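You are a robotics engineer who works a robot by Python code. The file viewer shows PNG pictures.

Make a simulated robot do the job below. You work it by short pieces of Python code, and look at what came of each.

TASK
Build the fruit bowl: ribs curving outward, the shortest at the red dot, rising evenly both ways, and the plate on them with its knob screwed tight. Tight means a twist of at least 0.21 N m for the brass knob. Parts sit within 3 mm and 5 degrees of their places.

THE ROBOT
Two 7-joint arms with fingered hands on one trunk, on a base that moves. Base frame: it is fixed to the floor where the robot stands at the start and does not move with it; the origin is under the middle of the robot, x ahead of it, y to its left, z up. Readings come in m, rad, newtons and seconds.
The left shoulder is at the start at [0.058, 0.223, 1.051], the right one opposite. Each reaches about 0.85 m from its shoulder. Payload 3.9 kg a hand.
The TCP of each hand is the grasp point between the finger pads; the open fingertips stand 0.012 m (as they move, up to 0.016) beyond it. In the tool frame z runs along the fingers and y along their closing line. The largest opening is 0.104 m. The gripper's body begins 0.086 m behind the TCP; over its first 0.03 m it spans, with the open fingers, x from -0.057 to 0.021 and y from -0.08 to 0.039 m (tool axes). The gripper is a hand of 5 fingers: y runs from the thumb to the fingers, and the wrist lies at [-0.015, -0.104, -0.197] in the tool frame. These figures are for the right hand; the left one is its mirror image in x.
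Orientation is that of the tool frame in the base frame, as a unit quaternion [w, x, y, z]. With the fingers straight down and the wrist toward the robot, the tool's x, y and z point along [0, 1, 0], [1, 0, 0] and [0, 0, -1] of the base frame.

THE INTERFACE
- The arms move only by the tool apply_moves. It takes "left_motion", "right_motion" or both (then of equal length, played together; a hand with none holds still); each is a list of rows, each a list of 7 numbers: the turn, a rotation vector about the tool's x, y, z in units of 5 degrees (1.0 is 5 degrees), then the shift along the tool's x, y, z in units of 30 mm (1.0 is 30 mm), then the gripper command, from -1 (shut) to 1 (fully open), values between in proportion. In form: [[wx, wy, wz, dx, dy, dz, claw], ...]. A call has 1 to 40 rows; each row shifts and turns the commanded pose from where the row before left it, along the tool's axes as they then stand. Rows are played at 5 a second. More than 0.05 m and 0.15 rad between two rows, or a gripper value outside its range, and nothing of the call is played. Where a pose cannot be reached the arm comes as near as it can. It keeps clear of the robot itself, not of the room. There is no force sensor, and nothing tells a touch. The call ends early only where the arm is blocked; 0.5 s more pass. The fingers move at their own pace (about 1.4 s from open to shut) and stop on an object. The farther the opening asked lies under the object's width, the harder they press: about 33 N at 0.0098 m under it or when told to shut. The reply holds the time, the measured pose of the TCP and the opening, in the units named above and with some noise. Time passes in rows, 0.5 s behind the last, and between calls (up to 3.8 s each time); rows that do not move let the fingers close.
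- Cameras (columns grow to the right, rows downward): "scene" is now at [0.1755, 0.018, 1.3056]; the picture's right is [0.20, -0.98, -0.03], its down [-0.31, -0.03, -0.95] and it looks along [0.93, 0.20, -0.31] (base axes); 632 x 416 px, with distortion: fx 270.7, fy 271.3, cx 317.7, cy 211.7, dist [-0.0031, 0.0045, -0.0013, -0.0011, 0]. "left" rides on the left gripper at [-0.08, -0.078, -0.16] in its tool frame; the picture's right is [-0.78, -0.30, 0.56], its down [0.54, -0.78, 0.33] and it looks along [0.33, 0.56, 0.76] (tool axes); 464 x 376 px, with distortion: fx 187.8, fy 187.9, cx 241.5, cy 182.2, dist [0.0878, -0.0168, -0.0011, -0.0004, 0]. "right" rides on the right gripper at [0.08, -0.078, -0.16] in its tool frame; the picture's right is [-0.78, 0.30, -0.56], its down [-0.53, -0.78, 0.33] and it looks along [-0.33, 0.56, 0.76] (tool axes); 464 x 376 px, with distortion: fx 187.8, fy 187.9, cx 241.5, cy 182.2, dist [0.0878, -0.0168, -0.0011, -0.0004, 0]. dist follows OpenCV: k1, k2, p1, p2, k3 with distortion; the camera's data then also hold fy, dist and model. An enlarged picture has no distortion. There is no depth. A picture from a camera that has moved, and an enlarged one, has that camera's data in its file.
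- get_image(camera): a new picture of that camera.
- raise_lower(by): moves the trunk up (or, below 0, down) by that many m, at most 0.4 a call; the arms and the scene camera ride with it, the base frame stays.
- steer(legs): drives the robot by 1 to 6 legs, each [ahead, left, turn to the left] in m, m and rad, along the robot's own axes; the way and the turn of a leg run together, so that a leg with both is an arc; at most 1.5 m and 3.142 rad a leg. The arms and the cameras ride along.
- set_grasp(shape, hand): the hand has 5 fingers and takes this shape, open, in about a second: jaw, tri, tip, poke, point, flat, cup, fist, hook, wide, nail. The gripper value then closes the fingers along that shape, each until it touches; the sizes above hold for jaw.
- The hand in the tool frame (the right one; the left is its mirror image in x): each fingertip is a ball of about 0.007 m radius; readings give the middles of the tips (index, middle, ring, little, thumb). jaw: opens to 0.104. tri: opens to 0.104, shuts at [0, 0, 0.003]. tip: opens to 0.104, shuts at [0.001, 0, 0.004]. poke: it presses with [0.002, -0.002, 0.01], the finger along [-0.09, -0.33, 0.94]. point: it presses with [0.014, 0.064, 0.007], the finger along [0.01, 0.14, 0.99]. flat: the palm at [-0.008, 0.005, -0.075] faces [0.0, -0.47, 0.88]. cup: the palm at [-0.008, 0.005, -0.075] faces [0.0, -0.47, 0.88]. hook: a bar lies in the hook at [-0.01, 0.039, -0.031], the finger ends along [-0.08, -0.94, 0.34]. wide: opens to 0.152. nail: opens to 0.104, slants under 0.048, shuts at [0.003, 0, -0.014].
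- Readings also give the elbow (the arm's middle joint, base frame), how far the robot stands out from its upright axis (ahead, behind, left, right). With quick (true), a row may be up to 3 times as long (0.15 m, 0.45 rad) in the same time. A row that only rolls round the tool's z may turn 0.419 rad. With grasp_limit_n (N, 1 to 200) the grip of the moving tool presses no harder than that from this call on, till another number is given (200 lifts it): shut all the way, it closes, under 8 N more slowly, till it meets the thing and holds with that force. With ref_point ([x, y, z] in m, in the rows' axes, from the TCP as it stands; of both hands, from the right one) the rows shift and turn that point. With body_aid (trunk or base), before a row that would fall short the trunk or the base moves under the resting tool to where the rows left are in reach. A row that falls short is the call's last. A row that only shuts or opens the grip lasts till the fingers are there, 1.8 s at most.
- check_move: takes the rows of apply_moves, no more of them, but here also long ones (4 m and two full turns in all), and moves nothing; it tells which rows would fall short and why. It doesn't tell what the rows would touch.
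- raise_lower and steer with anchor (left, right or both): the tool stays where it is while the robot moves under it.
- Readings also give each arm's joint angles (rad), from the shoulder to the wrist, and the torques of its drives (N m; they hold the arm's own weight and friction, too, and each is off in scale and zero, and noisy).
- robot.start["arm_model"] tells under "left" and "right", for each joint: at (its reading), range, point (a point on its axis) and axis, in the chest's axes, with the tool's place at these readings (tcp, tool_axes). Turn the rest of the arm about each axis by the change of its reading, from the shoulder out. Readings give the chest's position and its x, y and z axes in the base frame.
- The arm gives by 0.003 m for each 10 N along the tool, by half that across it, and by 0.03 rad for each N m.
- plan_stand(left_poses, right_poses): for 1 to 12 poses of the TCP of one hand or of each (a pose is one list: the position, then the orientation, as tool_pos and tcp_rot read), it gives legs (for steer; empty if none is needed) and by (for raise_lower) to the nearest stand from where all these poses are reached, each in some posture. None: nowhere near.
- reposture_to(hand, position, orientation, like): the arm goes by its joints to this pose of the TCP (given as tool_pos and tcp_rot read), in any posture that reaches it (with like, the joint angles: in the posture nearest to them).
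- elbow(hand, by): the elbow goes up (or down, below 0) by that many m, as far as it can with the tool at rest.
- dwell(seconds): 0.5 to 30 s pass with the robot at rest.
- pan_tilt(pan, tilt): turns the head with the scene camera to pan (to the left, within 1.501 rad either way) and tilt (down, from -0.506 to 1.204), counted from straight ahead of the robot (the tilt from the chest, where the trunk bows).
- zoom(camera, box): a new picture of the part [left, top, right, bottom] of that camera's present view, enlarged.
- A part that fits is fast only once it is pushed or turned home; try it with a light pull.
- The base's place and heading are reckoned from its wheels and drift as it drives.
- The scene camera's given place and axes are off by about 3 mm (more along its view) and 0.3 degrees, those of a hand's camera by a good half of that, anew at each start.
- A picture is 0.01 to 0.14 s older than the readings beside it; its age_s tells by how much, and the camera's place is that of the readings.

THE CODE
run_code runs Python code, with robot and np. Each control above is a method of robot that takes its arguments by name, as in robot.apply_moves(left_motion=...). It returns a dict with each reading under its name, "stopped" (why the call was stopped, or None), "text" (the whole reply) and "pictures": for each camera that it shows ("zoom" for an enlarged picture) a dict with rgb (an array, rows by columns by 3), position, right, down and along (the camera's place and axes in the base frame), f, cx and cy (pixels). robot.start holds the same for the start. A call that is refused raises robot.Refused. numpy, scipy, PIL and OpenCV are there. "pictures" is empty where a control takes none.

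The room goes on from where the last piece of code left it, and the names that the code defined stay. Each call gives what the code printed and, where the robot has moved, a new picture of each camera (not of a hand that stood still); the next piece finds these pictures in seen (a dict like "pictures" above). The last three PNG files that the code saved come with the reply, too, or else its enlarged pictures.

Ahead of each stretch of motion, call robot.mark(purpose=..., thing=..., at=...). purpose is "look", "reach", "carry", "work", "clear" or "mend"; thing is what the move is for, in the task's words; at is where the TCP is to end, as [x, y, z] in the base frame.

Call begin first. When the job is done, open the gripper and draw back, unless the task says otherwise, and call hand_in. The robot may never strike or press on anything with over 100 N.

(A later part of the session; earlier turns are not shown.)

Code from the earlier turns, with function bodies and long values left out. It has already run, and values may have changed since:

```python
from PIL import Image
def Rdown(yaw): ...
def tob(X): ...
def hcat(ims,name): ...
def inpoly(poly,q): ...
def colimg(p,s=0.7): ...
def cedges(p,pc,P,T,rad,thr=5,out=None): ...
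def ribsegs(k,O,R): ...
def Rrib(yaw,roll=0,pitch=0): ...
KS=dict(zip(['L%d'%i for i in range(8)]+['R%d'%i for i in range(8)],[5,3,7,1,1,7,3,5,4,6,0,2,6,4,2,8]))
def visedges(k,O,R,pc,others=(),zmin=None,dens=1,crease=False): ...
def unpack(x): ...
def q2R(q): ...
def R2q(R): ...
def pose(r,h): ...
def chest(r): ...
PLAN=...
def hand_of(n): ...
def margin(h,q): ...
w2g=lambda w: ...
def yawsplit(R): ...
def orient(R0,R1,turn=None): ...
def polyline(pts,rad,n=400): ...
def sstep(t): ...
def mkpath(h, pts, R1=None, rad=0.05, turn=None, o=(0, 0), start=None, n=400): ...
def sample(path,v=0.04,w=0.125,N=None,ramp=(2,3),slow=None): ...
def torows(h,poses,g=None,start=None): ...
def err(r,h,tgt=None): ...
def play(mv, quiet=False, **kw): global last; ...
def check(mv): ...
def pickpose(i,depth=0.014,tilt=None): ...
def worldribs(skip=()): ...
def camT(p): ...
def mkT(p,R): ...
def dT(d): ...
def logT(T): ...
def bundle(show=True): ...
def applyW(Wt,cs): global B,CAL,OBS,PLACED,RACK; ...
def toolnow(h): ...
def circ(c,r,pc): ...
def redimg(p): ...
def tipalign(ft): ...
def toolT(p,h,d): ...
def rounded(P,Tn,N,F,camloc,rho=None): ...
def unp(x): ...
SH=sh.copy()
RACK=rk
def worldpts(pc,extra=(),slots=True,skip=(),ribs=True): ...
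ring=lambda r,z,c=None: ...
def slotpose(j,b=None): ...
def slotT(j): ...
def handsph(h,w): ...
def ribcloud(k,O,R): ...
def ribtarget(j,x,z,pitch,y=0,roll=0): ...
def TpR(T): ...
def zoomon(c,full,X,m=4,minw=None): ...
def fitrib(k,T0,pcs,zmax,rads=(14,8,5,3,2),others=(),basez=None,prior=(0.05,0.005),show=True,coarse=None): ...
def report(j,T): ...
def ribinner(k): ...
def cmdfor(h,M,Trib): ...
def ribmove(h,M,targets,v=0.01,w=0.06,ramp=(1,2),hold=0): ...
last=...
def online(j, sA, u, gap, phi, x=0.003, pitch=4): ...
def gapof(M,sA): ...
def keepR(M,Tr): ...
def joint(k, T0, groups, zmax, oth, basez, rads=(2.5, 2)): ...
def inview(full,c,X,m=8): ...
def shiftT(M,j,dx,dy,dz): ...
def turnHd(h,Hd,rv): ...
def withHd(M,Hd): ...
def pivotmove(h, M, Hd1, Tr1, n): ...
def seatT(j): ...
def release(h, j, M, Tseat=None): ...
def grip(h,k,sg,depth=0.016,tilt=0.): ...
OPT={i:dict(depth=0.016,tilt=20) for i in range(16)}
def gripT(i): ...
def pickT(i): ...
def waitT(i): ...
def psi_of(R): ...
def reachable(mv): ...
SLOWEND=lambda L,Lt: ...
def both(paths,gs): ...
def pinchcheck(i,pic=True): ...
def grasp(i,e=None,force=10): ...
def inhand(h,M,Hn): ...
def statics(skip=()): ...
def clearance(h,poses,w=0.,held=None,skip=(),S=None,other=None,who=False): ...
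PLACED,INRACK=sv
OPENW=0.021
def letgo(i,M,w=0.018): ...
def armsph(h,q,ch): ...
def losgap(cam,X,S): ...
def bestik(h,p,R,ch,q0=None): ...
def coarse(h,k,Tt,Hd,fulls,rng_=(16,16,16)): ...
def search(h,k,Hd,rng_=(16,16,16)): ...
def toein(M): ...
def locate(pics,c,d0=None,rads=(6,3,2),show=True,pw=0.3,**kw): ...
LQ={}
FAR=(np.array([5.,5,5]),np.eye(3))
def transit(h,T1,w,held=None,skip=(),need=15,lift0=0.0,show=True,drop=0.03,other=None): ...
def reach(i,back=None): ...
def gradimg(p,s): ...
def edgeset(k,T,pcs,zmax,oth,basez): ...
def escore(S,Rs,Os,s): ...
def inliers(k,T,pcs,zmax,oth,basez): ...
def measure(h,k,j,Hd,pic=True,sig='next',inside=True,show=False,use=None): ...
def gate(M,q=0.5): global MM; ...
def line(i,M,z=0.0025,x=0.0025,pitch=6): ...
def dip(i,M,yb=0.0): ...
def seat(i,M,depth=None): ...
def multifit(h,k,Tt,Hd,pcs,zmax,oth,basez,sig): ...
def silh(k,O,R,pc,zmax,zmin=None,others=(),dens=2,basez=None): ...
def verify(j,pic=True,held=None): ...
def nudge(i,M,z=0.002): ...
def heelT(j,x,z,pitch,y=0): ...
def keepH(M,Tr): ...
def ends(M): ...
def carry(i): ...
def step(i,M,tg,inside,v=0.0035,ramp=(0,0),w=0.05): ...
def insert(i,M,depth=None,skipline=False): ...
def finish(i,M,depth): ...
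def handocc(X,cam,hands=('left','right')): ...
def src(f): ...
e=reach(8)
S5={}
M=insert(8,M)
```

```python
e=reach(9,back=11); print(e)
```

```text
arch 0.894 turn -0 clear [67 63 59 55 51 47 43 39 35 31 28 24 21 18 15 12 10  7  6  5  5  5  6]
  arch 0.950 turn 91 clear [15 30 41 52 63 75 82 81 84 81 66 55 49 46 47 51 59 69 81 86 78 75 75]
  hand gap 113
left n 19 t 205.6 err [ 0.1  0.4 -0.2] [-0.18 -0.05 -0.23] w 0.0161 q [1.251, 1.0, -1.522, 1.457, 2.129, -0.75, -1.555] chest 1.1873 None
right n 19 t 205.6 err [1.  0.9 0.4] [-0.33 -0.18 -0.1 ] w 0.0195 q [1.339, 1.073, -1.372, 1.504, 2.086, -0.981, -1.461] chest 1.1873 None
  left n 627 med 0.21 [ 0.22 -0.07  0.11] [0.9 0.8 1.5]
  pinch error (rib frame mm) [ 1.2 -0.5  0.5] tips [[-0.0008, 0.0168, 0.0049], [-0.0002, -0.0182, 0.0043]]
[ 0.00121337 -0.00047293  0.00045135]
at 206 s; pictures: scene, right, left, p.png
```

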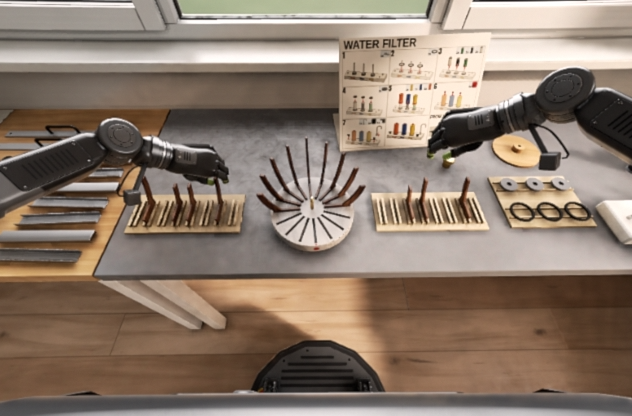

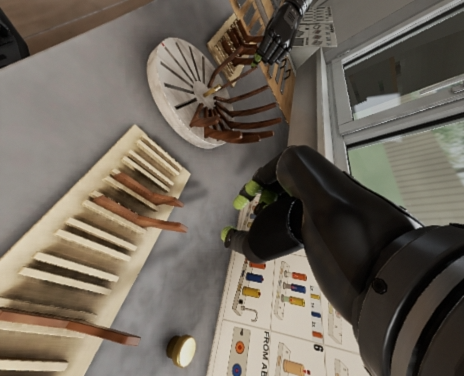

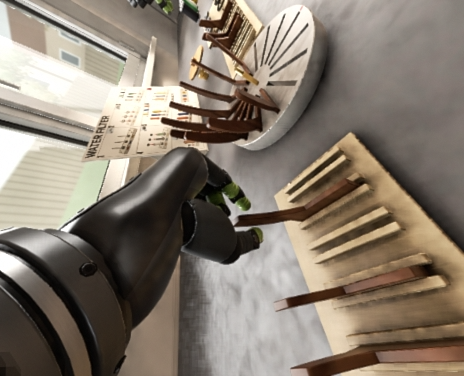

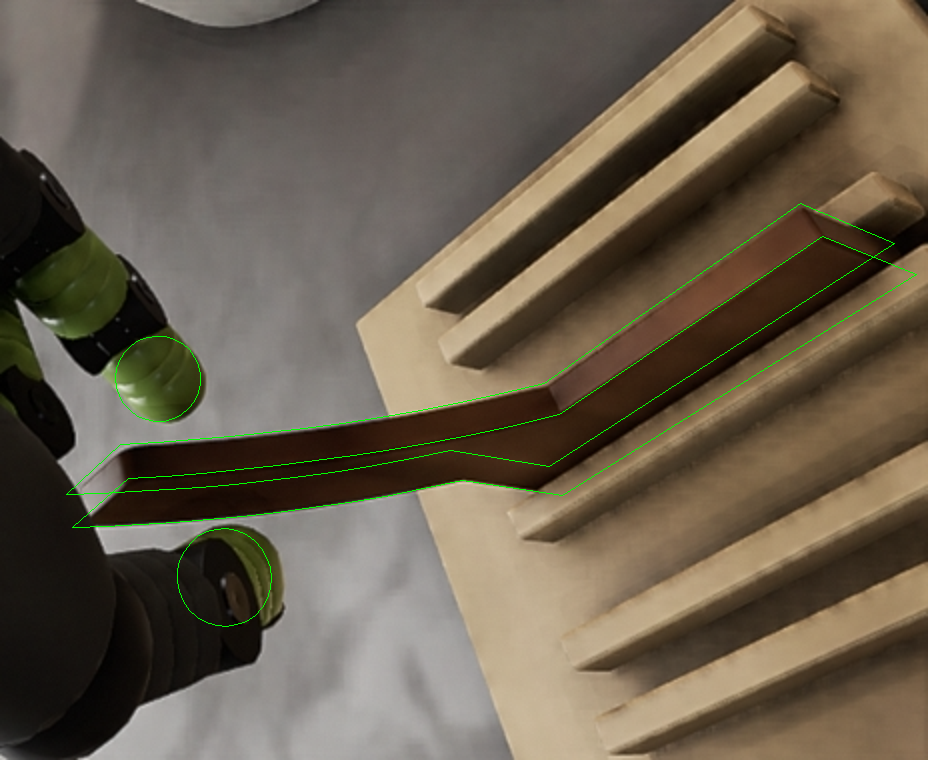

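```python
S6={'K':robot.zoom(camera='right',box=[151,326,213,376])['pictures']['zoom'],'full':robot.get_image(camera='right')['pictures']['right']}
grasp(9,e); M=carry(9); print(ends(M))
```

```text
left n 1 t 206.8 err [ 0.2  0.5 -0.2] [-0.18 -0.05 -0.23] w 0.0025 q [1.251, 1.0, -1.522, 1.457, 2.129, -0.75, -1.555] chest 1.1873 None
  tips [-0.0008, 0.0068, 0.004] [0.0004, -0.0082, 0.0032]
  arch 0.985 turn 118 clear [40 48 57 67 68 72 74 60 47 37 31 27 25 24 24 27 30 34 37 31 24 23 12]
left n 23 t 212.6 err [-2.9 -0.  -0.3] [ 0.1   0.23 -0.21] w 0.0002 q [1.632, 0.332, -1.977, 1.951, 0.97, -1.799, 2.143] chest 1.1899 None
  tips [-0.0008, 0.0068, 0.004] [0.0004, -0.0082, 0.0032]
  starts [0.61, 0.6, 0.61, 0.61, 0.6]
  joint 241/0.20 123/0.23 | 53/0.60 143/0.20 | 180/0.15 41/0.23 | 108/0.18 41/0.15 | 377/0.13 132/0.17 | 177/0.24 137/0.20
  toe x -2.16 y 0.33 z 17.00 | heel x -2.48 y -1.04 z 10.53 | yaw -1.15 toe-down -5.46 roll 0.56
  quality 0.68 tool-cmd [-0.5  0.5  0.4] [ 0.12  0.35 -0.27]
  in hand: turn [-0.06  0.78  1.03] pinch [83.8  2.6 69.8] nominal [82.5 -0.  69.3]
(array([-0.00215969,  0.00032582,  0.01699793]), array([-0.00248195, -0.00103729,  0.01052794]))
at 213 s; pictures: scene, left, m.png
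```

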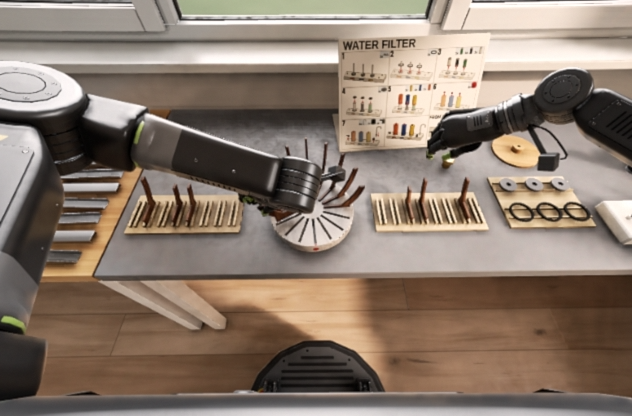

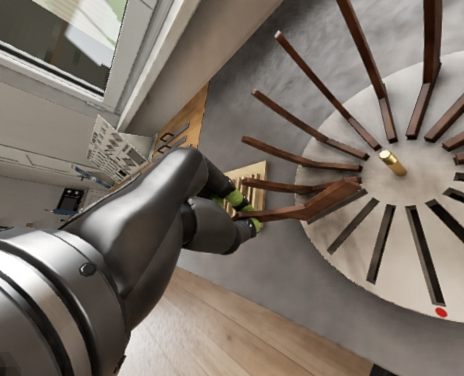

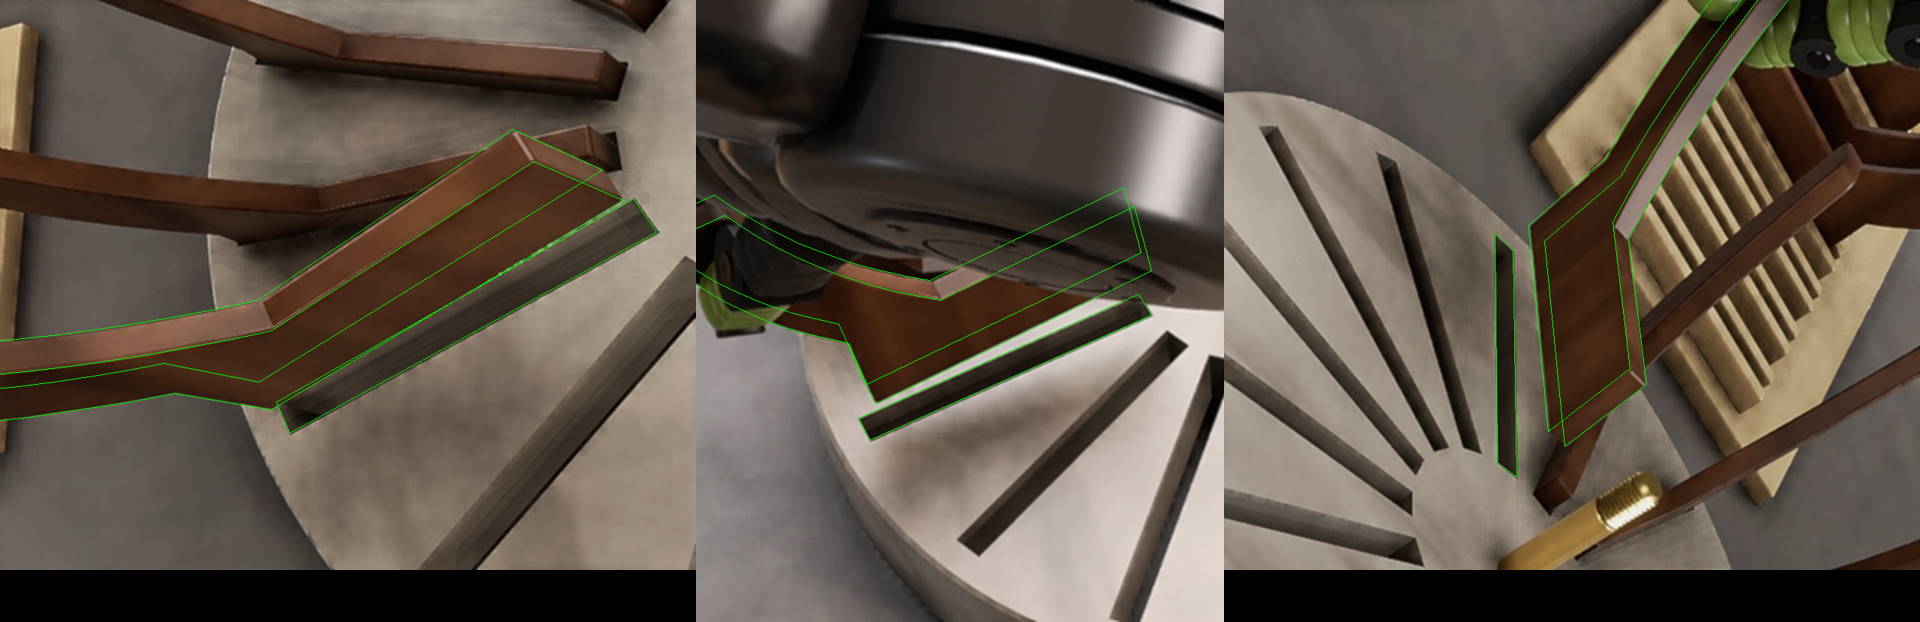

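```python
M=insert(9,M); print(ends(M))
```

```text
clear [19 18 17]
left n 3 t 213.5 err [-0.7  0.1 -0.3] [ 0.4  -0.18 -0.3 ] w 0.0002 q [1.609, 0.319, -1.988, 1.943, 0.951, -1.813, 2.182] chest 1.1899 None
  starts [0.53, 0.53, 0.53, 0.53, 0.53]
  joint 234/0.20 121/0.28 | 42/0.40 135/0.23 | 170/0.15 15/0.14 | 94/0.26 15/0.07 | 377/0.16 124/0.15 | 176/0.24 130/0.18
  toe x -2.52 y -1.94 z 9.72 | heel x -2.87 y -1.96 z 2.85 | yaw -0.02 toe-down -5.80 roll -0.59
  quality 0.57 tool-cmd [0.8 0.3 0.2] [ 0.34 -0.18 -0.23]
  in hand: turn [-0.09  0.86  1.04] pinch [83.8  2.6 69.8] nominal [82.5 -0.  69.3]
  clear [19 17 16 16 17]
left n 5 t 214.9 err [-0.  -0.1  0.2] [ 0.25 -0.35 -0.42] w 0.0002 q [1.597, 0.326, -1.997, 1.951, 0.935, -1.812, 2.194] chest 1.1899 None
  starts [0.54, 0.54, 0.54, 0.54, 0.54]
  joint 212/0.17 117/0.23 | 29/0.31 117/0.24 | 151/0.16 14/0.16 | 78/0.34 14/0.05 | 362/0.15 110/0.18 | 167/0.23 112/0.20
  toe x 0.91 y -0.13 z 4.42 | heel x 0.45 y 0.11 z -3.47 | yaw 0.20 toe-down -6.66 roll -0.33
  quality 0.59 tool-cmd [0.9 0.4 0.5] [ 0.31 -0.1  -0.29]
  in hand: turn [0.21 0.06 0.76] pinch [84.1  2.5 69.9] nominal [82.5 -0.  69.3]
  clear [15 13 12 10  9]
left n 5 t 216.3 err [-1.1  0.8  0.1] [ 0.1  -0.19 -0.3 ] w 0.0002 q [1.567, 0.246, -2.007, 1.838, 0.976, -1.836, 2.124] chest 1.1899 None
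  starts [0.61, 0.61, 0.61, 0.61, 0.61]
  joint 234/0.23 86/0.20 | 30/0.50 88/0.37 | 123/0.15 17/0.13 | 68/0.24 17/0.14 | 357/0.14 81/0.10 | 166/0.22 86/0.17
  toe x -0.55 y 0.10 z -17.47 | heel x -0.56 y 0.59 z -17.71 | yaw 0.42 toe-down -0.21 roll -0.29
  quality 0.65 tool-cmd [0.  0.2 0.5] [ 0.11 -0.16 -0.22]
  in hand: turn [-0.21  0.88  0.64] pinch [84.4  2.4 69.2] nominal [82.5 -0.  69.3]
  clear [ 5  5  6  6 14]
left n 5 t 218.7 err [-1.1  0.8 -0.5] [ 0.01 -0.12 -0.29] w 0.0195 q [1.705, 0.234, -2.046, 1.885, 1.1, -1.801, 2.147] chest 1.1896 None
  joint 169/0.12 93/0.07 | 218/0.19 119/0.11 | 395/0.11 121/0.09
  toe x -0.78 y -0.39 z -18.23 | heel x -0.79 y 0.34 z -18.30 | yaw 0.61 toe-down -0.06 roll 0.13
DONE 9
(array([-5.53251607e-04,  9.53499330e-05, -1.74680993e-02]), array([-0.00055548,  0.00058895, -0.017713  ]))
at 219 s; pictures: scene, left, m.png, v.png
```

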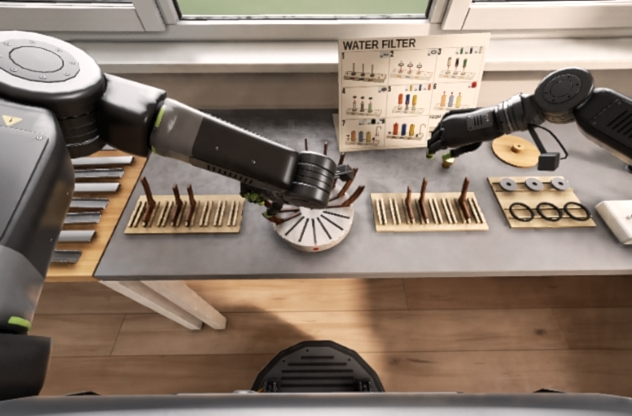

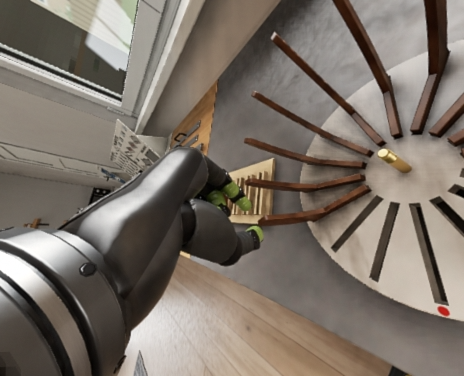

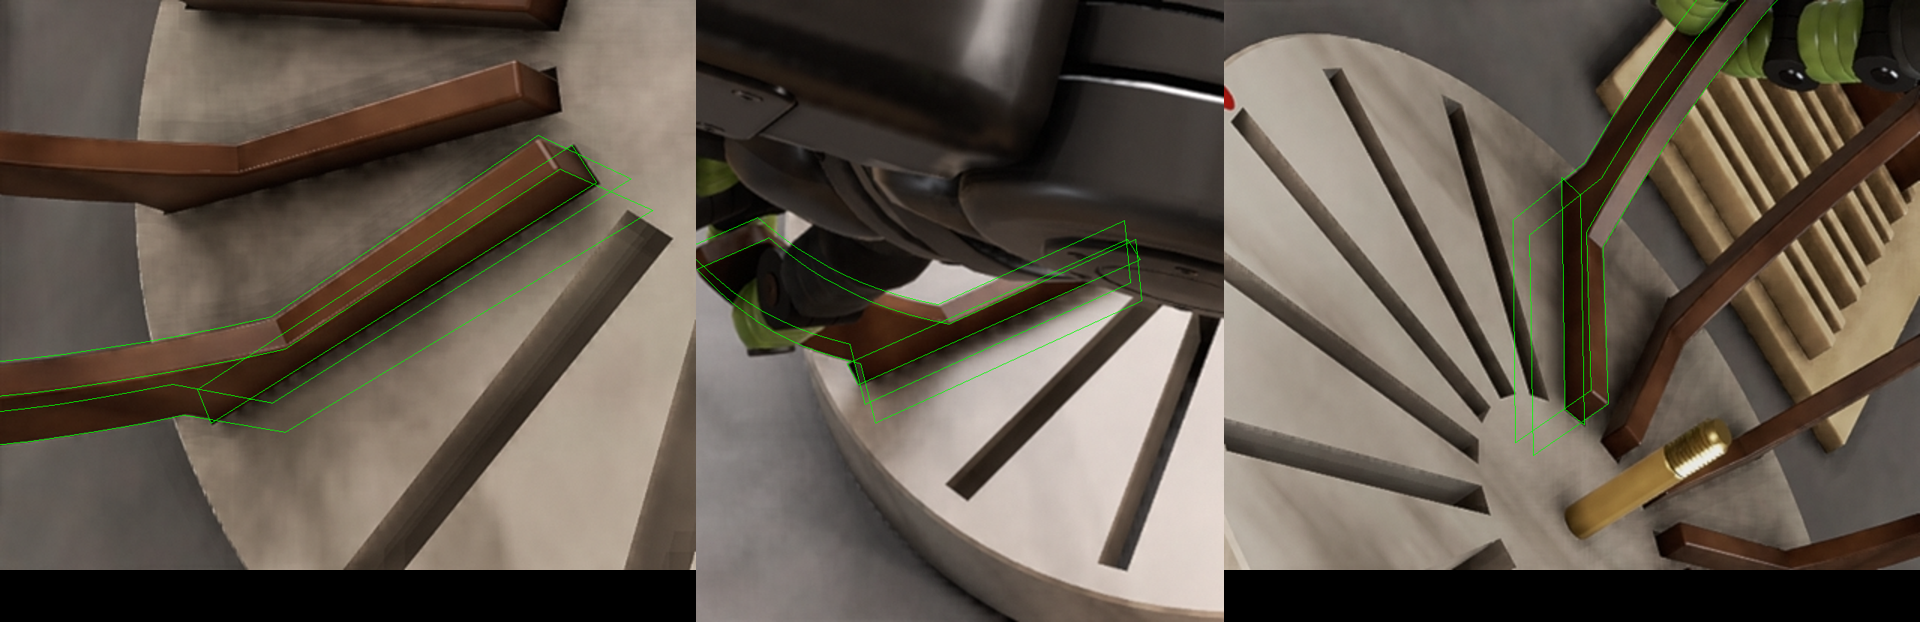

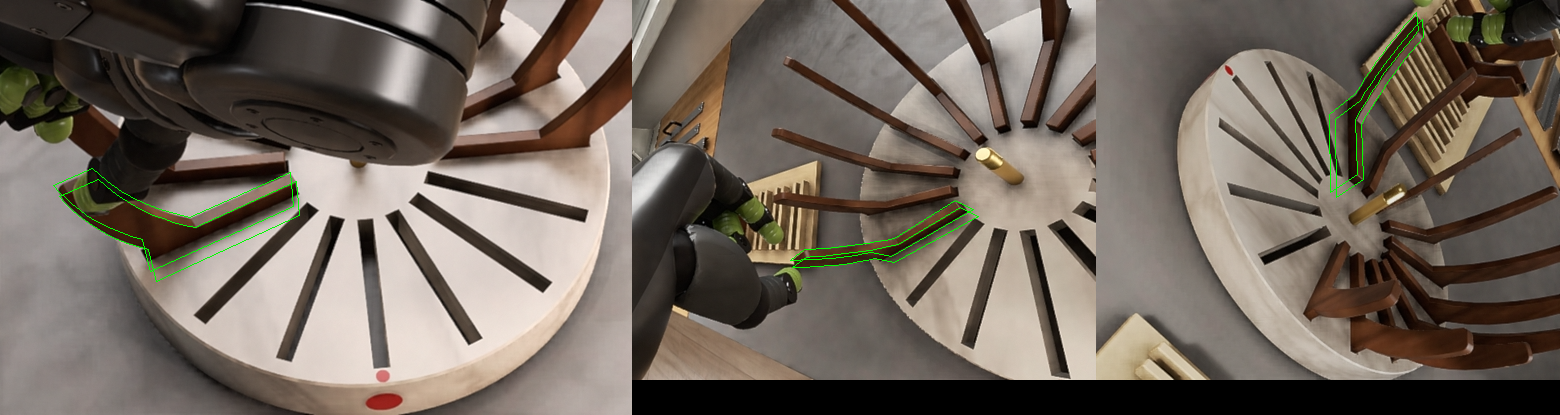

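```python
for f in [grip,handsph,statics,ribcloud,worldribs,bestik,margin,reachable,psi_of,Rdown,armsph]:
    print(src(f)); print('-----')
print(KS, {n:tob(RACK[n][0]) for n in INRACK}, SH)
```

```text
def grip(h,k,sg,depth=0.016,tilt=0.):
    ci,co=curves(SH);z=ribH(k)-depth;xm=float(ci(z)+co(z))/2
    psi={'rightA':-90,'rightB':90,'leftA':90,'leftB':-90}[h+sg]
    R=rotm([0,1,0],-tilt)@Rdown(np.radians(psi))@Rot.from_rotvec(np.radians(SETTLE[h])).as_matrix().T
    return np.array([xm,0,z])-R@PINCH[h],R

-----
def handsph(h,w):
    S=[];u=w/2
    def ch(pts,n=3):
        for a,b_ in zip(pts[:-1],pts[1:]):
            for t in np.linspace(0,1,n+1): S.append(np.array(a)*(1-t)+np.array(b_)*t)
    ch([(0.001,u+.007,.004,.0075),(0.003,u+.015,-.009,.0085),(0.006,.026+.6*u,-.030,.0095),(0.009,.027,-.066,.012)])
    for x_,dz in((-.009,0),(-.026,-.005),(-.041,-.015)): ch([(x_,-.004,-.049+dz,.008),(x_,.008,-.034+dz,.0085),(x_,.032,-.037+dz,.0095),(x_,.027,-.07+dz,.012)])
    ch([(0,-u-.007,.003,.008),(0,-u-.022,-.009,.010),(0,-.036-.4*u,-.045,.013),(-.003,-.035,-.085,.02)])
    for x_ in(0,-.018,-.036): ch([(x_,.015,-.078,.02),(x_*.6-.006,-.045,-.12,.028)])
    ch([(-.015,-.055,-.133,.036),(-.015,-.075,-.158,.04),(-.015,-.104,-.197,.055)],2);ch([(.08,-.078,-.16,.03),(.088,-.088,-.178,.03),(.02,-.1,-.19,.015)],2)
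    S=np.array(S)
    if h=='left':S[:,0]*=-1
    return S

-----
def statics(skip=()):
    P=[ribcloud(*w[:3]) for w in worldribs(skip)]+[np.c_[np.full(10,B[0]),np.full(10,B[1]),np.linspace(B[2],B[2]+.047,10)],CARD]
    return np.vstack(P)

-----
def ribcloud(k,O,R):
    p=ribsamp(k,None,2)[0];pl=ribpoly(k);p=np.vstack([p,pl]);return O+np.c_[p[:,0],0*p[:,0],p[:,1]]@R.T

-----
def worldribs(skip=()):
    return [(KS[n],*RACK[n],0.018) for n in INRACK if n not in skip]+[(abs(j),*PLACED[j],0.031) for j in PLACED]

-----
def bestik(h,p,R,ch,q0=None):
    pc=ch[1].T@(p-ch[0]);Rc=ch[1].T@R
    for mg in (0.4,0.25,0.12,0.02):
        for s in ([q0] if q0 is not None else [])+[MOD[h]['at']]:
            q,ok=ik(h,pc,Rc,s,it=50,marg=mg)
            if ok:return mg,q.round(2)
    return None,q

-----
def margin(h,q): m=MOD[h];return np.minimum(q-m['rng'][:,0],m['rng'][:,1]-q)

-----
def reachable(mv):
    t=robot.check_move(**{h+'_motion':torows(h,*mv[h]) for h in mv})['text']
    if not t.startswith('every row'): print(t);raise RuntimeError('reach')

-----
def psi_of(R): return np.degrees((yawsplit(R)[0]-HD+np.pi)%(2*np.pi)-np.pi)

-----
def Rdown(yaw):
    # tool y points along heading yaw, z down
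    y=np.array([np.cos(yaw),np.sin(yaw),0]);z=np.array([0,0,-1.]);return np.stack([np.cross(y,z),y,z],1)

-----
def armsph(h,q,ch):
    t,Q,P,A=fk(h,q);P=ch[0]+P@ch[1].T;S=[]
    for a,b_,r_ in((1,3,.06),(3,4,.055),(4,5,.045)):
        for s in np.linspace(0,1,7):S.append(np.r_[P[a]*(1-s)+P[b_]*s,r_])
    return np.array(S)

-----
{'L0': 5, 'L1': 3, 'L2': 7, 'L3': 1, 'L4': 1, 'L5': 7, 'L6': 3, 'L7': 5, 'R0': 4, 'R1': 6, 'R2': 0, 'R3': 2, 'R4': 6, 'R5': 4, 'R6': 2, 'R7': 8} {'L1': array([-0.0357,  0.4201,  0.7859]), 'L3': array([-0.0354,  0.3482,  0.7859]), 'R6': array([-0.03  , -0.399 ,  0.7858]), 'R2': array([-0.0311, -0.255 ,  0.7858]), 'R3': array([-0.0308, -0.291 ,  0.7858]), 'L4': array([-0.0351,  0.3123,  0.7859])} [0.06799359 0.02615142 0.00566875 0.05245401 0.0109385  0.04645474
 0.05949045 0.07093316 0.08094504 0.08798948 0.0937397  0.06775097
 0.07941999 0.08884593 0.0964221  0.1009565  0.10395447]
at 219 s; pictures: none, as the robot has not moved
```

```python
def evalplan(plan,opts,start=10):
    global PLAN
    P0,PL0,IR0,O0=list(PLAN),dict(PLACED),set(INRACK),{k:dict(v) for k,v in OPT.items()}
    try:
        PLAN[:]=plan;ch=chest(last)
        for i in range(start,16):
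            n,j,sg=PLAN[i];h=hand_of(n);print(i,n,j,sg)
            for dep,tl in opts:
                OPT[i]=dict(depth=dep,tilt=tl);Tp=pickT(i);Ts=seatT(j)@gripT(i);Th=heelT(j,0.0016,-0.004,6)@gripT(i)
                a=clearance(h,[TpR(Tp)],0.021,skip=(n,),other=FAR)[0][0];INRACK.discard(n)
                b=clearance(h,[TpR(Ts)],0.002,other=FAR)[0][0];c=clearance(h,[TpR(Ts)],0.018,other=FAR)[0][0];INRACK.add(n)
                print('   ',dep,tl,'pick',a,'seat',b,'open',c,'marg',bestik(h,*TpR(Tp),ch)[0],bestik(h,*TpR(Ts),ch)[0],bestik(h,*TpR(Th),ch)[0],'psi',round(psi_of(Tp[:3,:3])),round(psi_of(Ts[:3,:3])))
            INRACK.discard(n);PLACED[j]=TpR(seatT(j))
    finally:
        PLAN[:]=P0;PLACED.clear();PLACED.update(PL0);INRACK.clear();INRACK.update(IR0);OPT.update(O0)
plan2=PLAN[:14]+[PLAN[15],PLAN[14]]
evalplan(plan2,[(0.016,20),(0.013,20),(0.013,10),(0.013,0),(0.011,10)])
```

```text
10 L1 3 A
    0.016 20 pick 31 seat 7 open 2 marg 0.4 0.4 0.4 psi 96 -12
    0.013 20 pick 32 seat 8 open 3 marg 0.4 0.4 0.4 psi 96 -12
    0.013 10 pick 32 seat 9 open 4 marg 0.4 0.4 0.4 psi 95 -12
    0.013 0 pick 33 seat 11 open 6 marg 0.4 0.4 0.4 psi 94 -13
    0.011 10 pick 33 seat 10 open 5 marg 0.4 0.4 0.4 psi 95 -12
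11 R3 2 B
    0.016 20 pick 8 seat 8 open 3 marg 0.4 0.25 0.25 psi 90 -40
    0.013 20 pick 9 seat 8 open 3 marg 0.4 0.25 0.25 psi 90 -40
    0.013 10 pick 9 seat 8 open 3 marg 0.4 0.25 0.25 psi 89 -41
    0.013 0 pick 9 seat 9 open 4 marg 0.4 0.25 0.25 psi 88 -42
    0.011 10 pick 11 seat 9 open 3 marg 0.4 0.25 0.25 psi 89 -41
12 R6 -2 A
    0.016 20 pick 97 seat 6 open 2 marg 0.25 0.4 0.4 psi -94 47
    0.013 20 pick 98 seat 8 open 2 marg 0.25 0.4 0.4 psi -94 47
    0.013 10 pick 98 seat 9 open 4 marg 0.4 0.4 0.4 psi -93 47
    0.013 0 pick 98 seat 11 open 6 marg 0.4 0.4 0.4 psi -92 48
    0.011 10 pick 99 seat 10 open 5 marg 0.4 0.4 0.4 psi -93 47
13 L3 -1 B
    0.016 20 pick -3 seat 5 open 0 marg 0.4 0.12 0.25 psi -87 75
    0.013 20 pick -3 seat 6 open 1 marg 0.4 0.12 0.12 psi -87 75
    0.013 10 pick -3 seat 5 open 0 marg 0.4 0.12 0.02 psi -86 76
    0.013 0 pick -2 seat 6 open 1 marg 0.4 None None psi -86 77
    0.011 10 pick -2 seat 6 open 1 marg 0.4 0.12 0.02 psi -86 76
14 R2 0 A
    0.016 20 pick 50 seat 5 open 0 marg 0.12 0.4 0.4 psi -94 92
    0.013 20 pick 51 seat 5 open 0 marg 0.12 0.4 0.4 psi -94 92
    0.013 10 pick 51 seat 5 open 0 marg 0.12 0.4 0.4 psi -93 92
    0.013 0 pick 54 seat 7 open 2 marg 0.25 0.4 0.4 psi -92 93
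    0.011 10 pick 53 seat 6 open 1 marg 0.12 0.4 0.4 psi -93 92
15 L4 1 A
    0.016 20 pick 85 seat 4 open 0 marg 0.12 0.4 0.4 psi 96 -57
    0.013 20 pick 87 seat 5 open 0 marg 0.25 0.4 0.4 psi 96 -57
    0.013 10 pick 92 seat 6 open 0 marg 0.25 0.4 0.4 psi 95 -57
    0.013 0 pick 91 seat 7 open 2 marg 0.4 0.4 0.4 psi 94 -58
    0.011 10 pick 94 seat 7 open 1 marg 0.25 0.4 0.4 psi 95 -57
at 219 s; pictures: none, as the robot has not moved
```

```python
PLAN[:]=plan2
OPT[10]=dict(depth=0.015,tilt=17);OPT[11]=dict(depth=0.014,tilt=18);OPT[12]=dict(depth=0.014,tilt=14)
e=reach(10); print(e)
```

```text
arch 0.914 turn 64 clear [15 20 22 29 37 42 48 56 66 79 71 62 57 56 55 54 52 42 32 22 13  6  5]
left n 16 t 222.9 err [ 1.4  0.1 -0.9] [-0.15  0.13 -0.45] w 0.021 q [1.599, 0.885, -2.053, 1.548, 0.895, -1.464, 2.625] chest 1.1883 None
  left n 94 med 0.20 [ 0.21 -0.47 -0.02] [0.1 1.9 1.5]
  pinch error (rib frame mm) [1.5 0.2 0.8] tips [[0.0001, 0.0168, 0.0039], [0.0, -0.0183, 0.0033]]
  poor view; by the readings [ 1.3  0.4 -0.9]
None
at 223 s; pictures: scene, left, p.png
```

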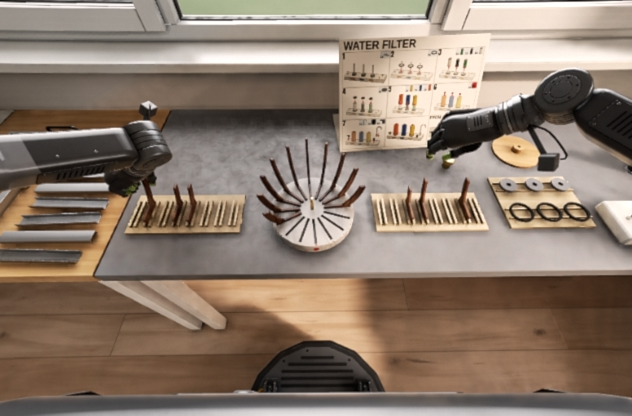

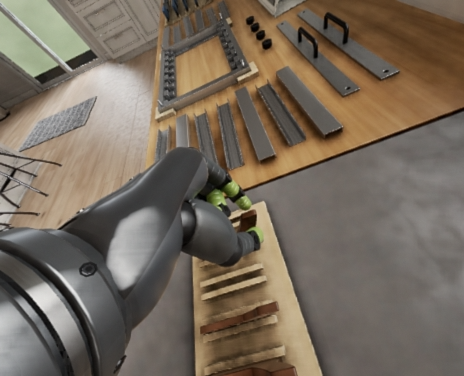

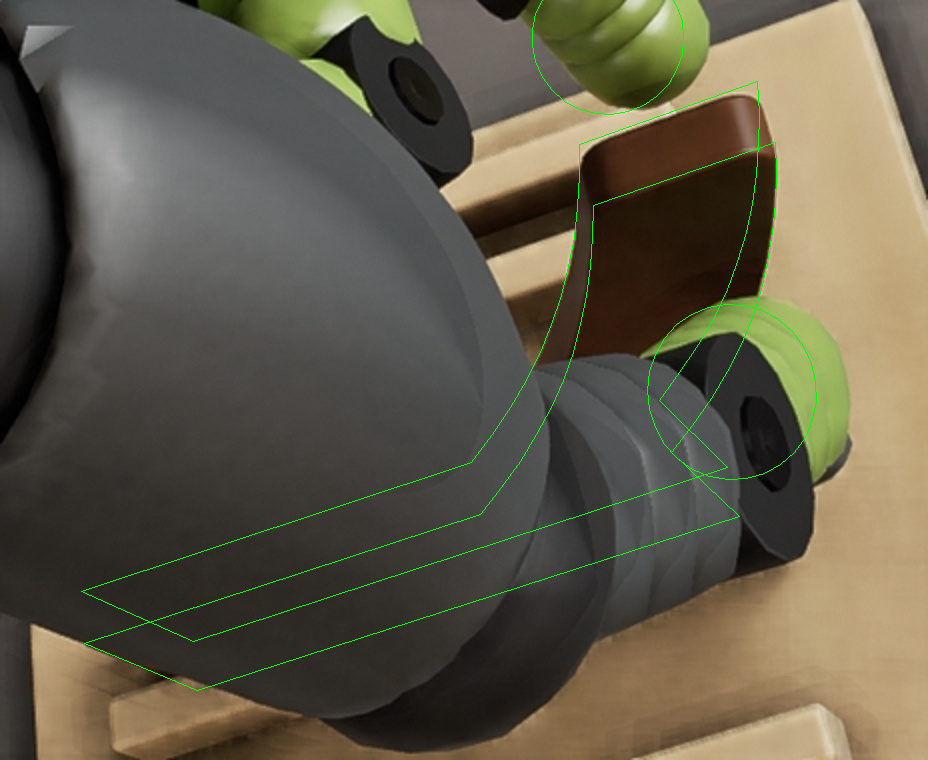

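```python
grasp(10,np.array([0.0014,0.0003,0.0])); M=carry(10); print(ends(M))
```

```text
left n 2 t 224.4 err [ 1.4 -0.1  0.6] [-0.15  0.13 -0.45] w 0.0024 q [1.599, 0.888, -2.051, 1.557, 0.895, -1.471, 2.628] chest 1.1883 None
  tips [-0.0006, 0.0061, 0.0038] [0.0001, -0.0101, 0.0015]
  arch 0.985 turn -108 clear [40 59 67 70 68 61 61 62 72 91 85 57 31 21 24 30 35 53 59 56 41 24 14]
left n 24 t 230.4 err [ 0.4  1.5 -0.4] [-0.03  0.09  0.03] w 0.0001 q [1.635, 0.159, -1.981, 1.799, 0.696, -1.037, 1.88] chest 1.1899 None
  tips [-0.0034, 0.0049, 0.0048] [-0.0025, -0.0091, 0.0031]
  starts [0.85, 0.85, 0.85, 0.85, 0.85]
  joint 124/0.18 4/0.21 | 29/0.39 4/0.12 | 186/0.13 49/0.05 | 106/0.24 49/0.05 | 257/0.13 60/0.15 | 88/0.26 60/0.15
  toe x 0.22 y 3.18 z 11.70 | heel x 0.12 y 2.49 z 8.21 | yaw -0.58 toe-down -2.95 roll 0.40
  quality 0.85 tool-cmd [ 1.6  2.4 -0.7] [0.04 0.28 0.18]
  in hand: turn [-0.22 -3.52  0.63] pinch [81.1 -1.8 71.1] nominal [82.9 -0.  70.3]
(array([0.00021627, 0.00318094, 0.01170204]), array([0.00012282, 0.00249369, 0.00820533]))
at 230 s; pictures: scene, left, m.png
```

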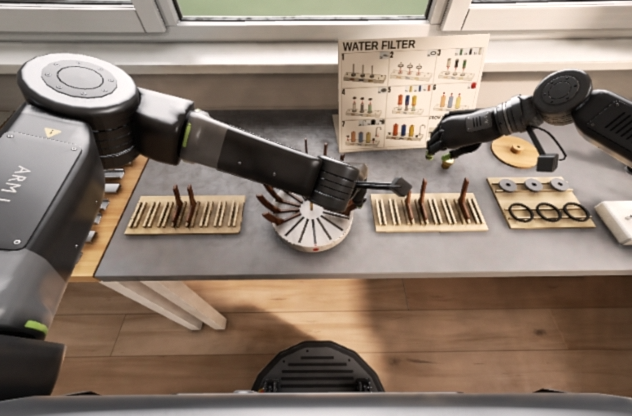

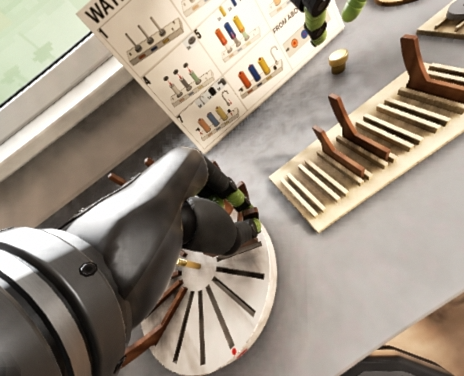

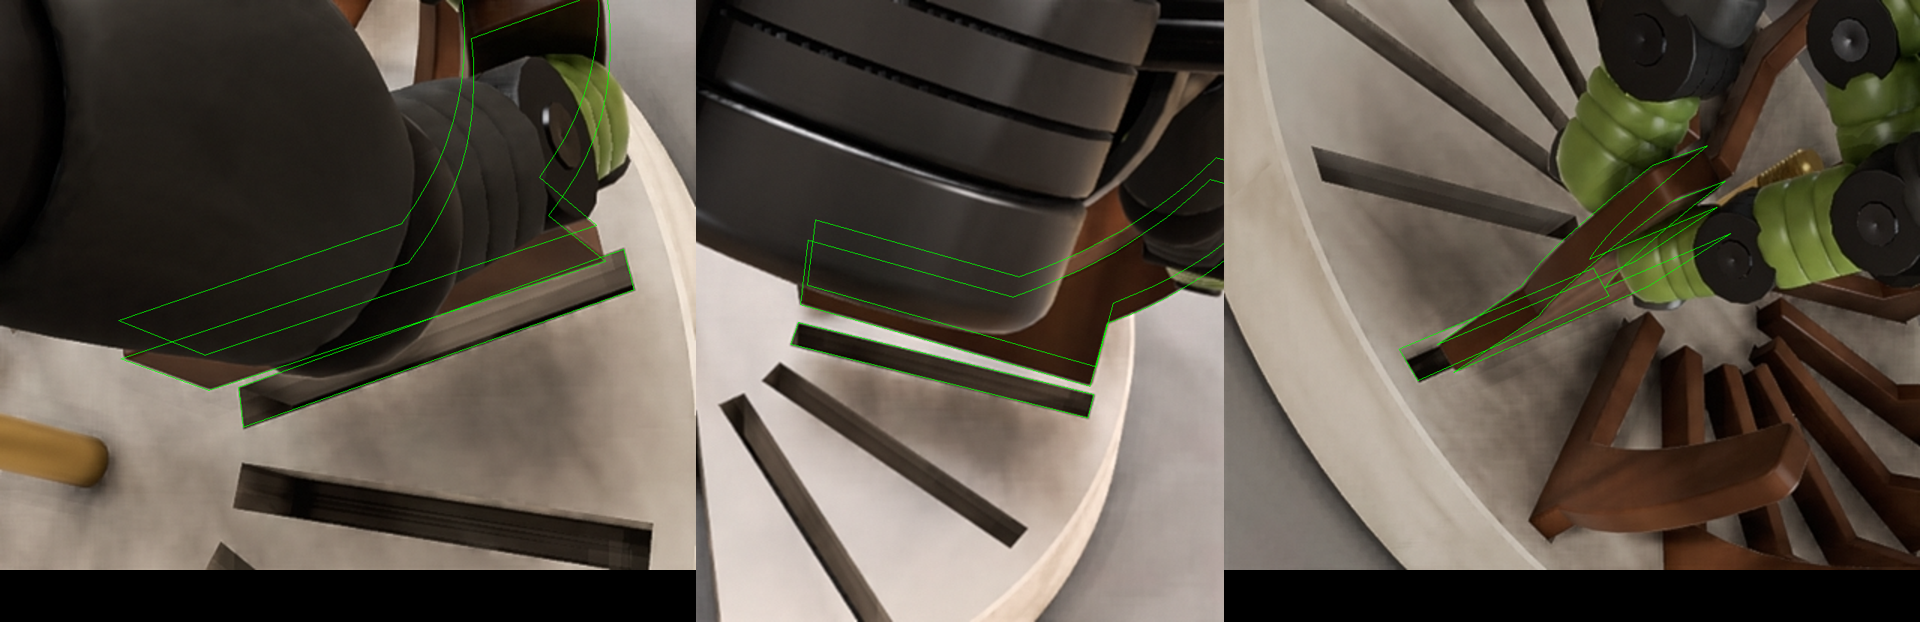

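```python
M=insert(10,M); print(ends(M))
```

```text
clear [20 20 20]
left n 3 t 231.4 err [-0.3  0.5 -2.1] [ 0.14  0.13 -0.26] w 0.0001 q [1.637, 0.115, -1.993, 1.775, 0.724, -1.082, 1.861] chest 1.1899 None
  starts [0.58, 0.55, 0.58, 0.58, 0.54]
  joint 126/0.15 7/0.52 | 25/0.36 8/0.15 | 166/0.13 39/0.19 | 98/0.24 42/0.21 | 229/0.12 58/0.24 | 69/0.33 56/0.13
  toe x -1.96 y 0.37 z 8.83 | heel x -2.27 y 0.16 z 2.34 | yaw -0.18 toe-down -5.48 roll -0.28
  quality 0.58 tool-cmd [ 1.7  1.8 -0.8] [ 0.2   0.51 -0.02]
  in hand: turn [-0.22 -4.04  0.53] pinch [82.  -1.8 71.4] nominal [82.9 -0.  70.3]
  clear [19 19 18 18 19]
left n 5 t 232.8 err [-0.4  1.3 -0.6] [ 0.24  0.19 -0.26] w 0.0001 q [1.621, 0.103, -1.993, 1.763, 0.712, -1.087, 1.868] chest 1.1899 None
  starts [0.65, 0.65, 0.65, 0.65, 0.59]
  joint 118/0.16 1/0.54 | 21/0.53 1/1.30 | 166/0.13 21/0.17 | 94/0.26 22/0.08 | 213/0.13 55/0.25 | 60/0.44 55/0.15
  toe x 1.14 y 0.03 z 5.64 | heel x 0.68 y -0.19 z -2.28 | yaw -0.19 toe-down -6.69 roll -0.32
  quality 0.65 tool-cmd [ 1.4  1.3 -0.1] [0.3  0.56 0.05]
  in hand: turn [-0.35 -2.91  0.69] pinch [82.1 -1.7 70.8] nominal [82.9 -0.  70.3]
  clear [17 15 13 12 10]
left n 5 t 234.1 err [0.8 2.4 0.5] [ 0.05  0.23 -0.36] w 0.0001 q [1.564, 0.188, -1.99, 1.787, 0.62, -0.998, 1.908] chest 1.1899 None
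  starts [0.76, 0.8, 0.81, 0.75, 0.75]
  joint 109/0.16 0/0.00 | 24/0.35 0/0.00 | 137/0.12 12/0.06 | 96/0.23 12/0.06 | 216/0.13 39/0.17 | 59/0.40 37/0.10
  toe x 0.08 y 1.51 z -18.30 | heel x 0.05 y -0.36 z -17.33 | yaw -1.58 toe-down 0.81 roll -0.18
  quality 0.80 tool-cmd [ 1.4  3.4 -0.2] [ 0.28  0.39 -0.21]
  in hand: turn [ 0.55 -4.96  1.71] pinch [81.5 -2.5 70.1] nominal [82.9 -0.  70.3]
  clear [ 5  5  6  6 15]
left n 5 t 236.4 err [-0.2  0.5  0.5] [ 0.05  0.23 -0.36] w 0.0183 q [1.646, 0.201, -1.958, 1.833, 0.71, -1.019, 1.883] chest 1.19 None
  joint 157/0.13 101/0.13 | 113/0.11 28/0.05 | 273/0.12 83/0.10
  toe x -0.64 y -0.01 z -18.06 | heel x -0.64 y -0.23 z -18.28 | yaw -0.19 toe-down -0.18 roll -0.22
DONE 10
(array([ 8.44573286e-05,  1.51421691e-03, -1.82964572e-02]), array([ 5.17696936e-05, -3.61821768e-04, -1.73349431e-02]))
at 236 s; pictures: scene, left, m.png, v.png
```

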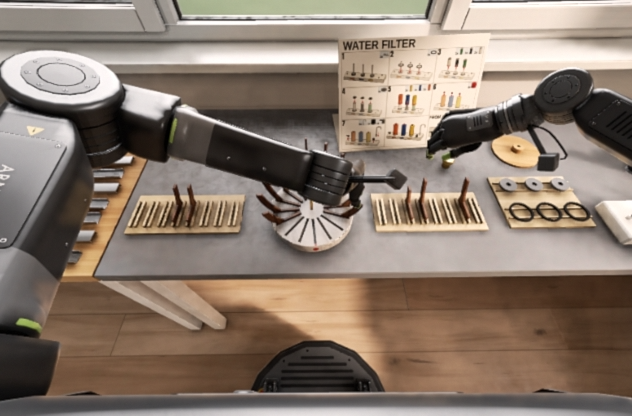

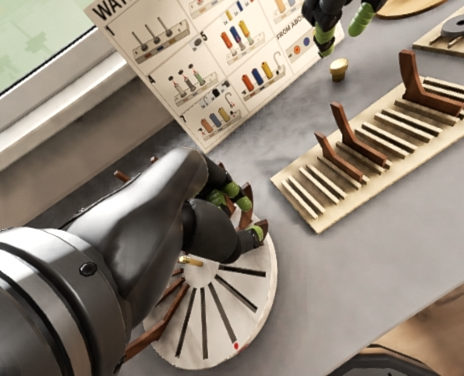

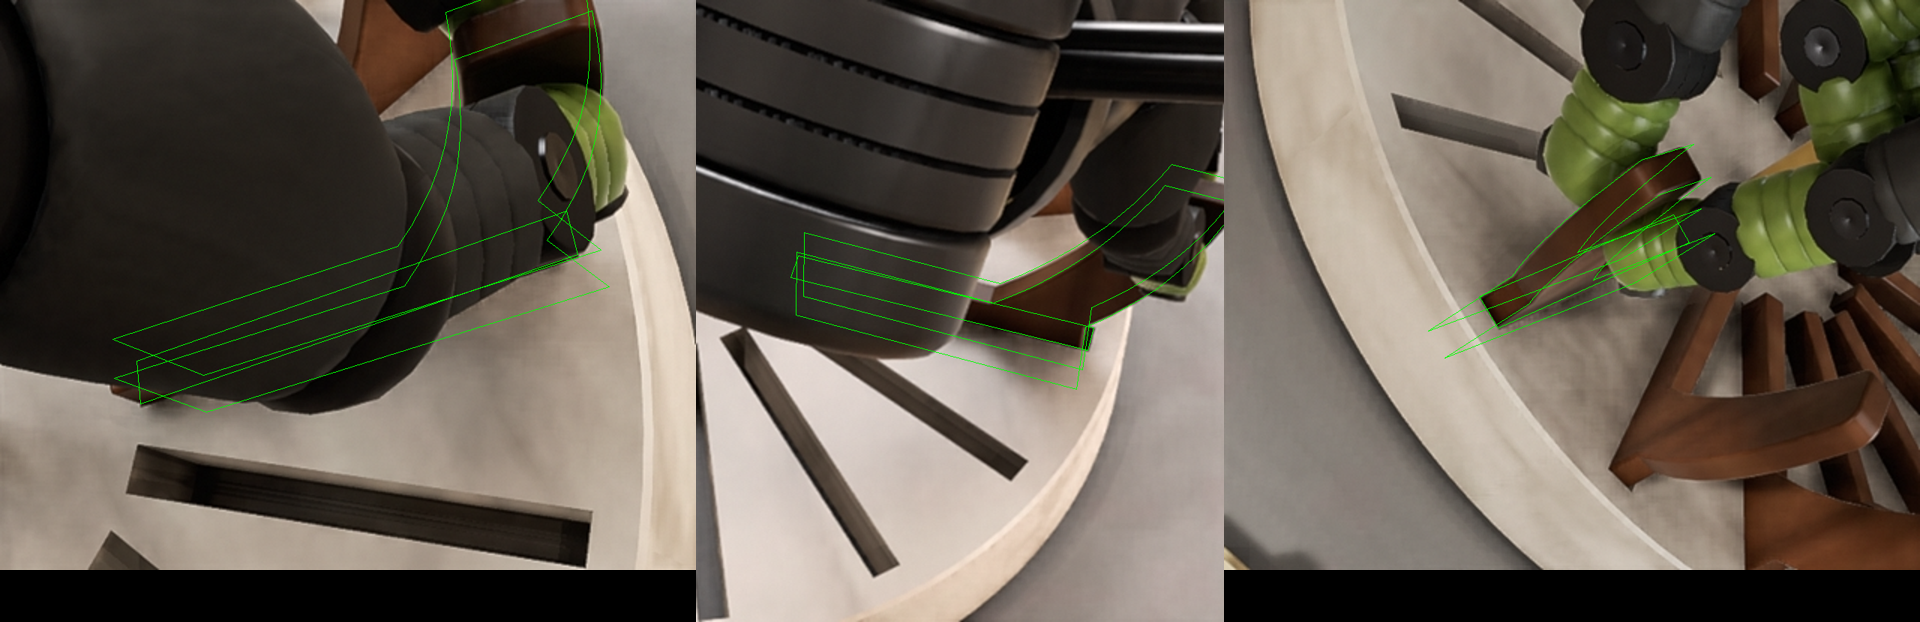

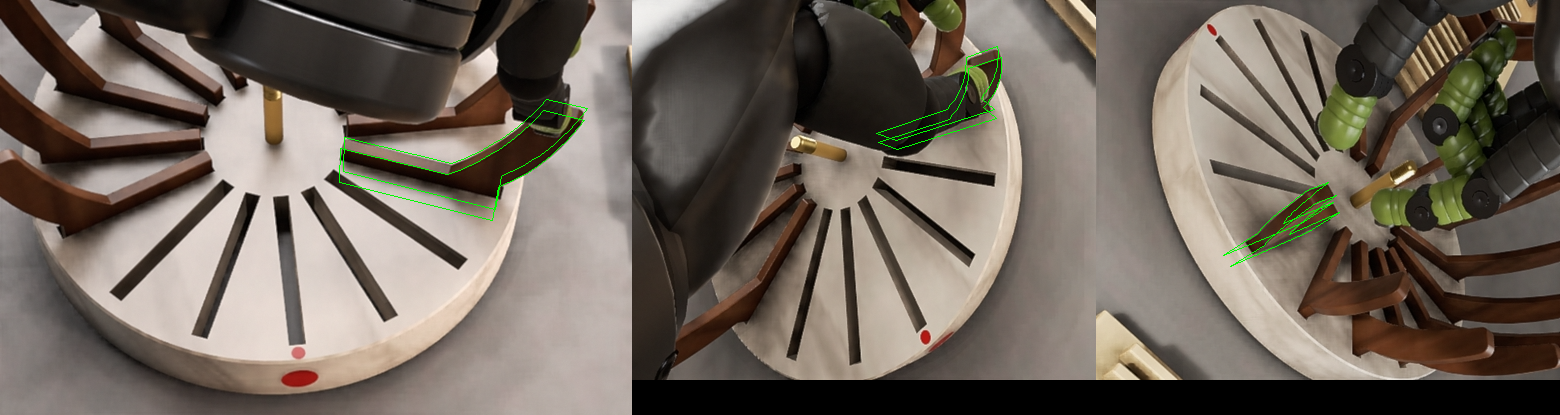

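```python
OPT[13]=dict(depth=0.012,tilt=20);OPT[14]=dict(depth=0.013,tilt=6);OPT[15]=dict(depth=0.013,tilt=8)
def reach(i,back=None,w=None,wb=None,off=(0,0,0),Tb=None):
    w=OPENW if w is None else w;wb=OPENW if wb is None else wb
    n,j,sg=PLAN[i];h=hand_of(n);T=pickT(i);T[:3,3]+=RACK[n][1]@np.array(off);oh='left' if h=='right' else 'right';two=back is not None or Tb is not None
    paths={h:transit(h,T,w,drop=0.035,other=FAR if two else None)};ws={h:w,oh:wb}
    if two: paths[oh]=transit(oh,waitT(back) if Tb is None else Tb,wb,drop=0,other=FAR)
    mv=both(paths,{a:w2g(ws[a]) for a in paths})
    if two:
        Sa,Sb=handsph(h,w),handsph(oh,wb);gap=[(np.linalg.norm((a[0]+Sa[:,:3]@a[1].T)[:,None]-(b_[0]+Sb[:,:3]@b_[1].T)[None],axis=2)-Sa[:,3][:,None]-Sb[:,3][None]).min() for a,b_ in zip(mv[h][0],mv[oh][0])]
        print('  hand gap',round(min(gap)*1000));assert min(gap)>0.02
    reachable(mv)
    robot.mark(purpose="reach",thing="rib",at=[float(v) for v in T[:3,3]]);play(mv);e=pinchcheck(i)[0]
    if LQ[h][0]<300 or LQ[h][1]>0.3: e=(pose(last,h)[0]-pickT(i)[:3,3])@RACK[n][1];print('  poor view; by the readings',(e*1000).round(1))
    return e
e=reach(11,back=13,wb=0.018); print(e)
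```

```text
arch 0.885 turn -0 clear [76 71 67 63 58 54 49 45 41 37 32 28 24 20 16 13 10  7  6  5  6  6  7]
  arch 0.950 turn -76 clear [15 33 48 62 76 89 83 82 80 65 53 49 44 45 51 62 78 95 95 88 85 86 86]
  hand gap 134
right n 17 t 240.8 err [-1.7  0.2  1.5] [-0.16  0.14 -0.16] w 0.0195 q [1.173, 0.99, -1.401, 1.363, 2.122, -0.89, -1.628] chest 1.1875 None
left n 17 t 240.8 err [-0.2 -1.5  2.1] [ 0.17  0.16 -0.06] w 0.0183 q [1.607, 1.169, -1.754, 1.374, 2.374, -1.0, -1.721] chest 1.1875 None
  right n 607 med 0.19 [-0.13 -0.02  0.03] [0.3 0.6 1.6]
  pinch error (rib frame mm) [-1.4  0.2  0.6] tips [[0.0001, 0.0174, 0.0038], [-0.0005, -0.0186, 0.0031]]
[-0.00138015  0.00015637  0.00055268]
at 241 s; pictures: scene, right, left, p.png
```

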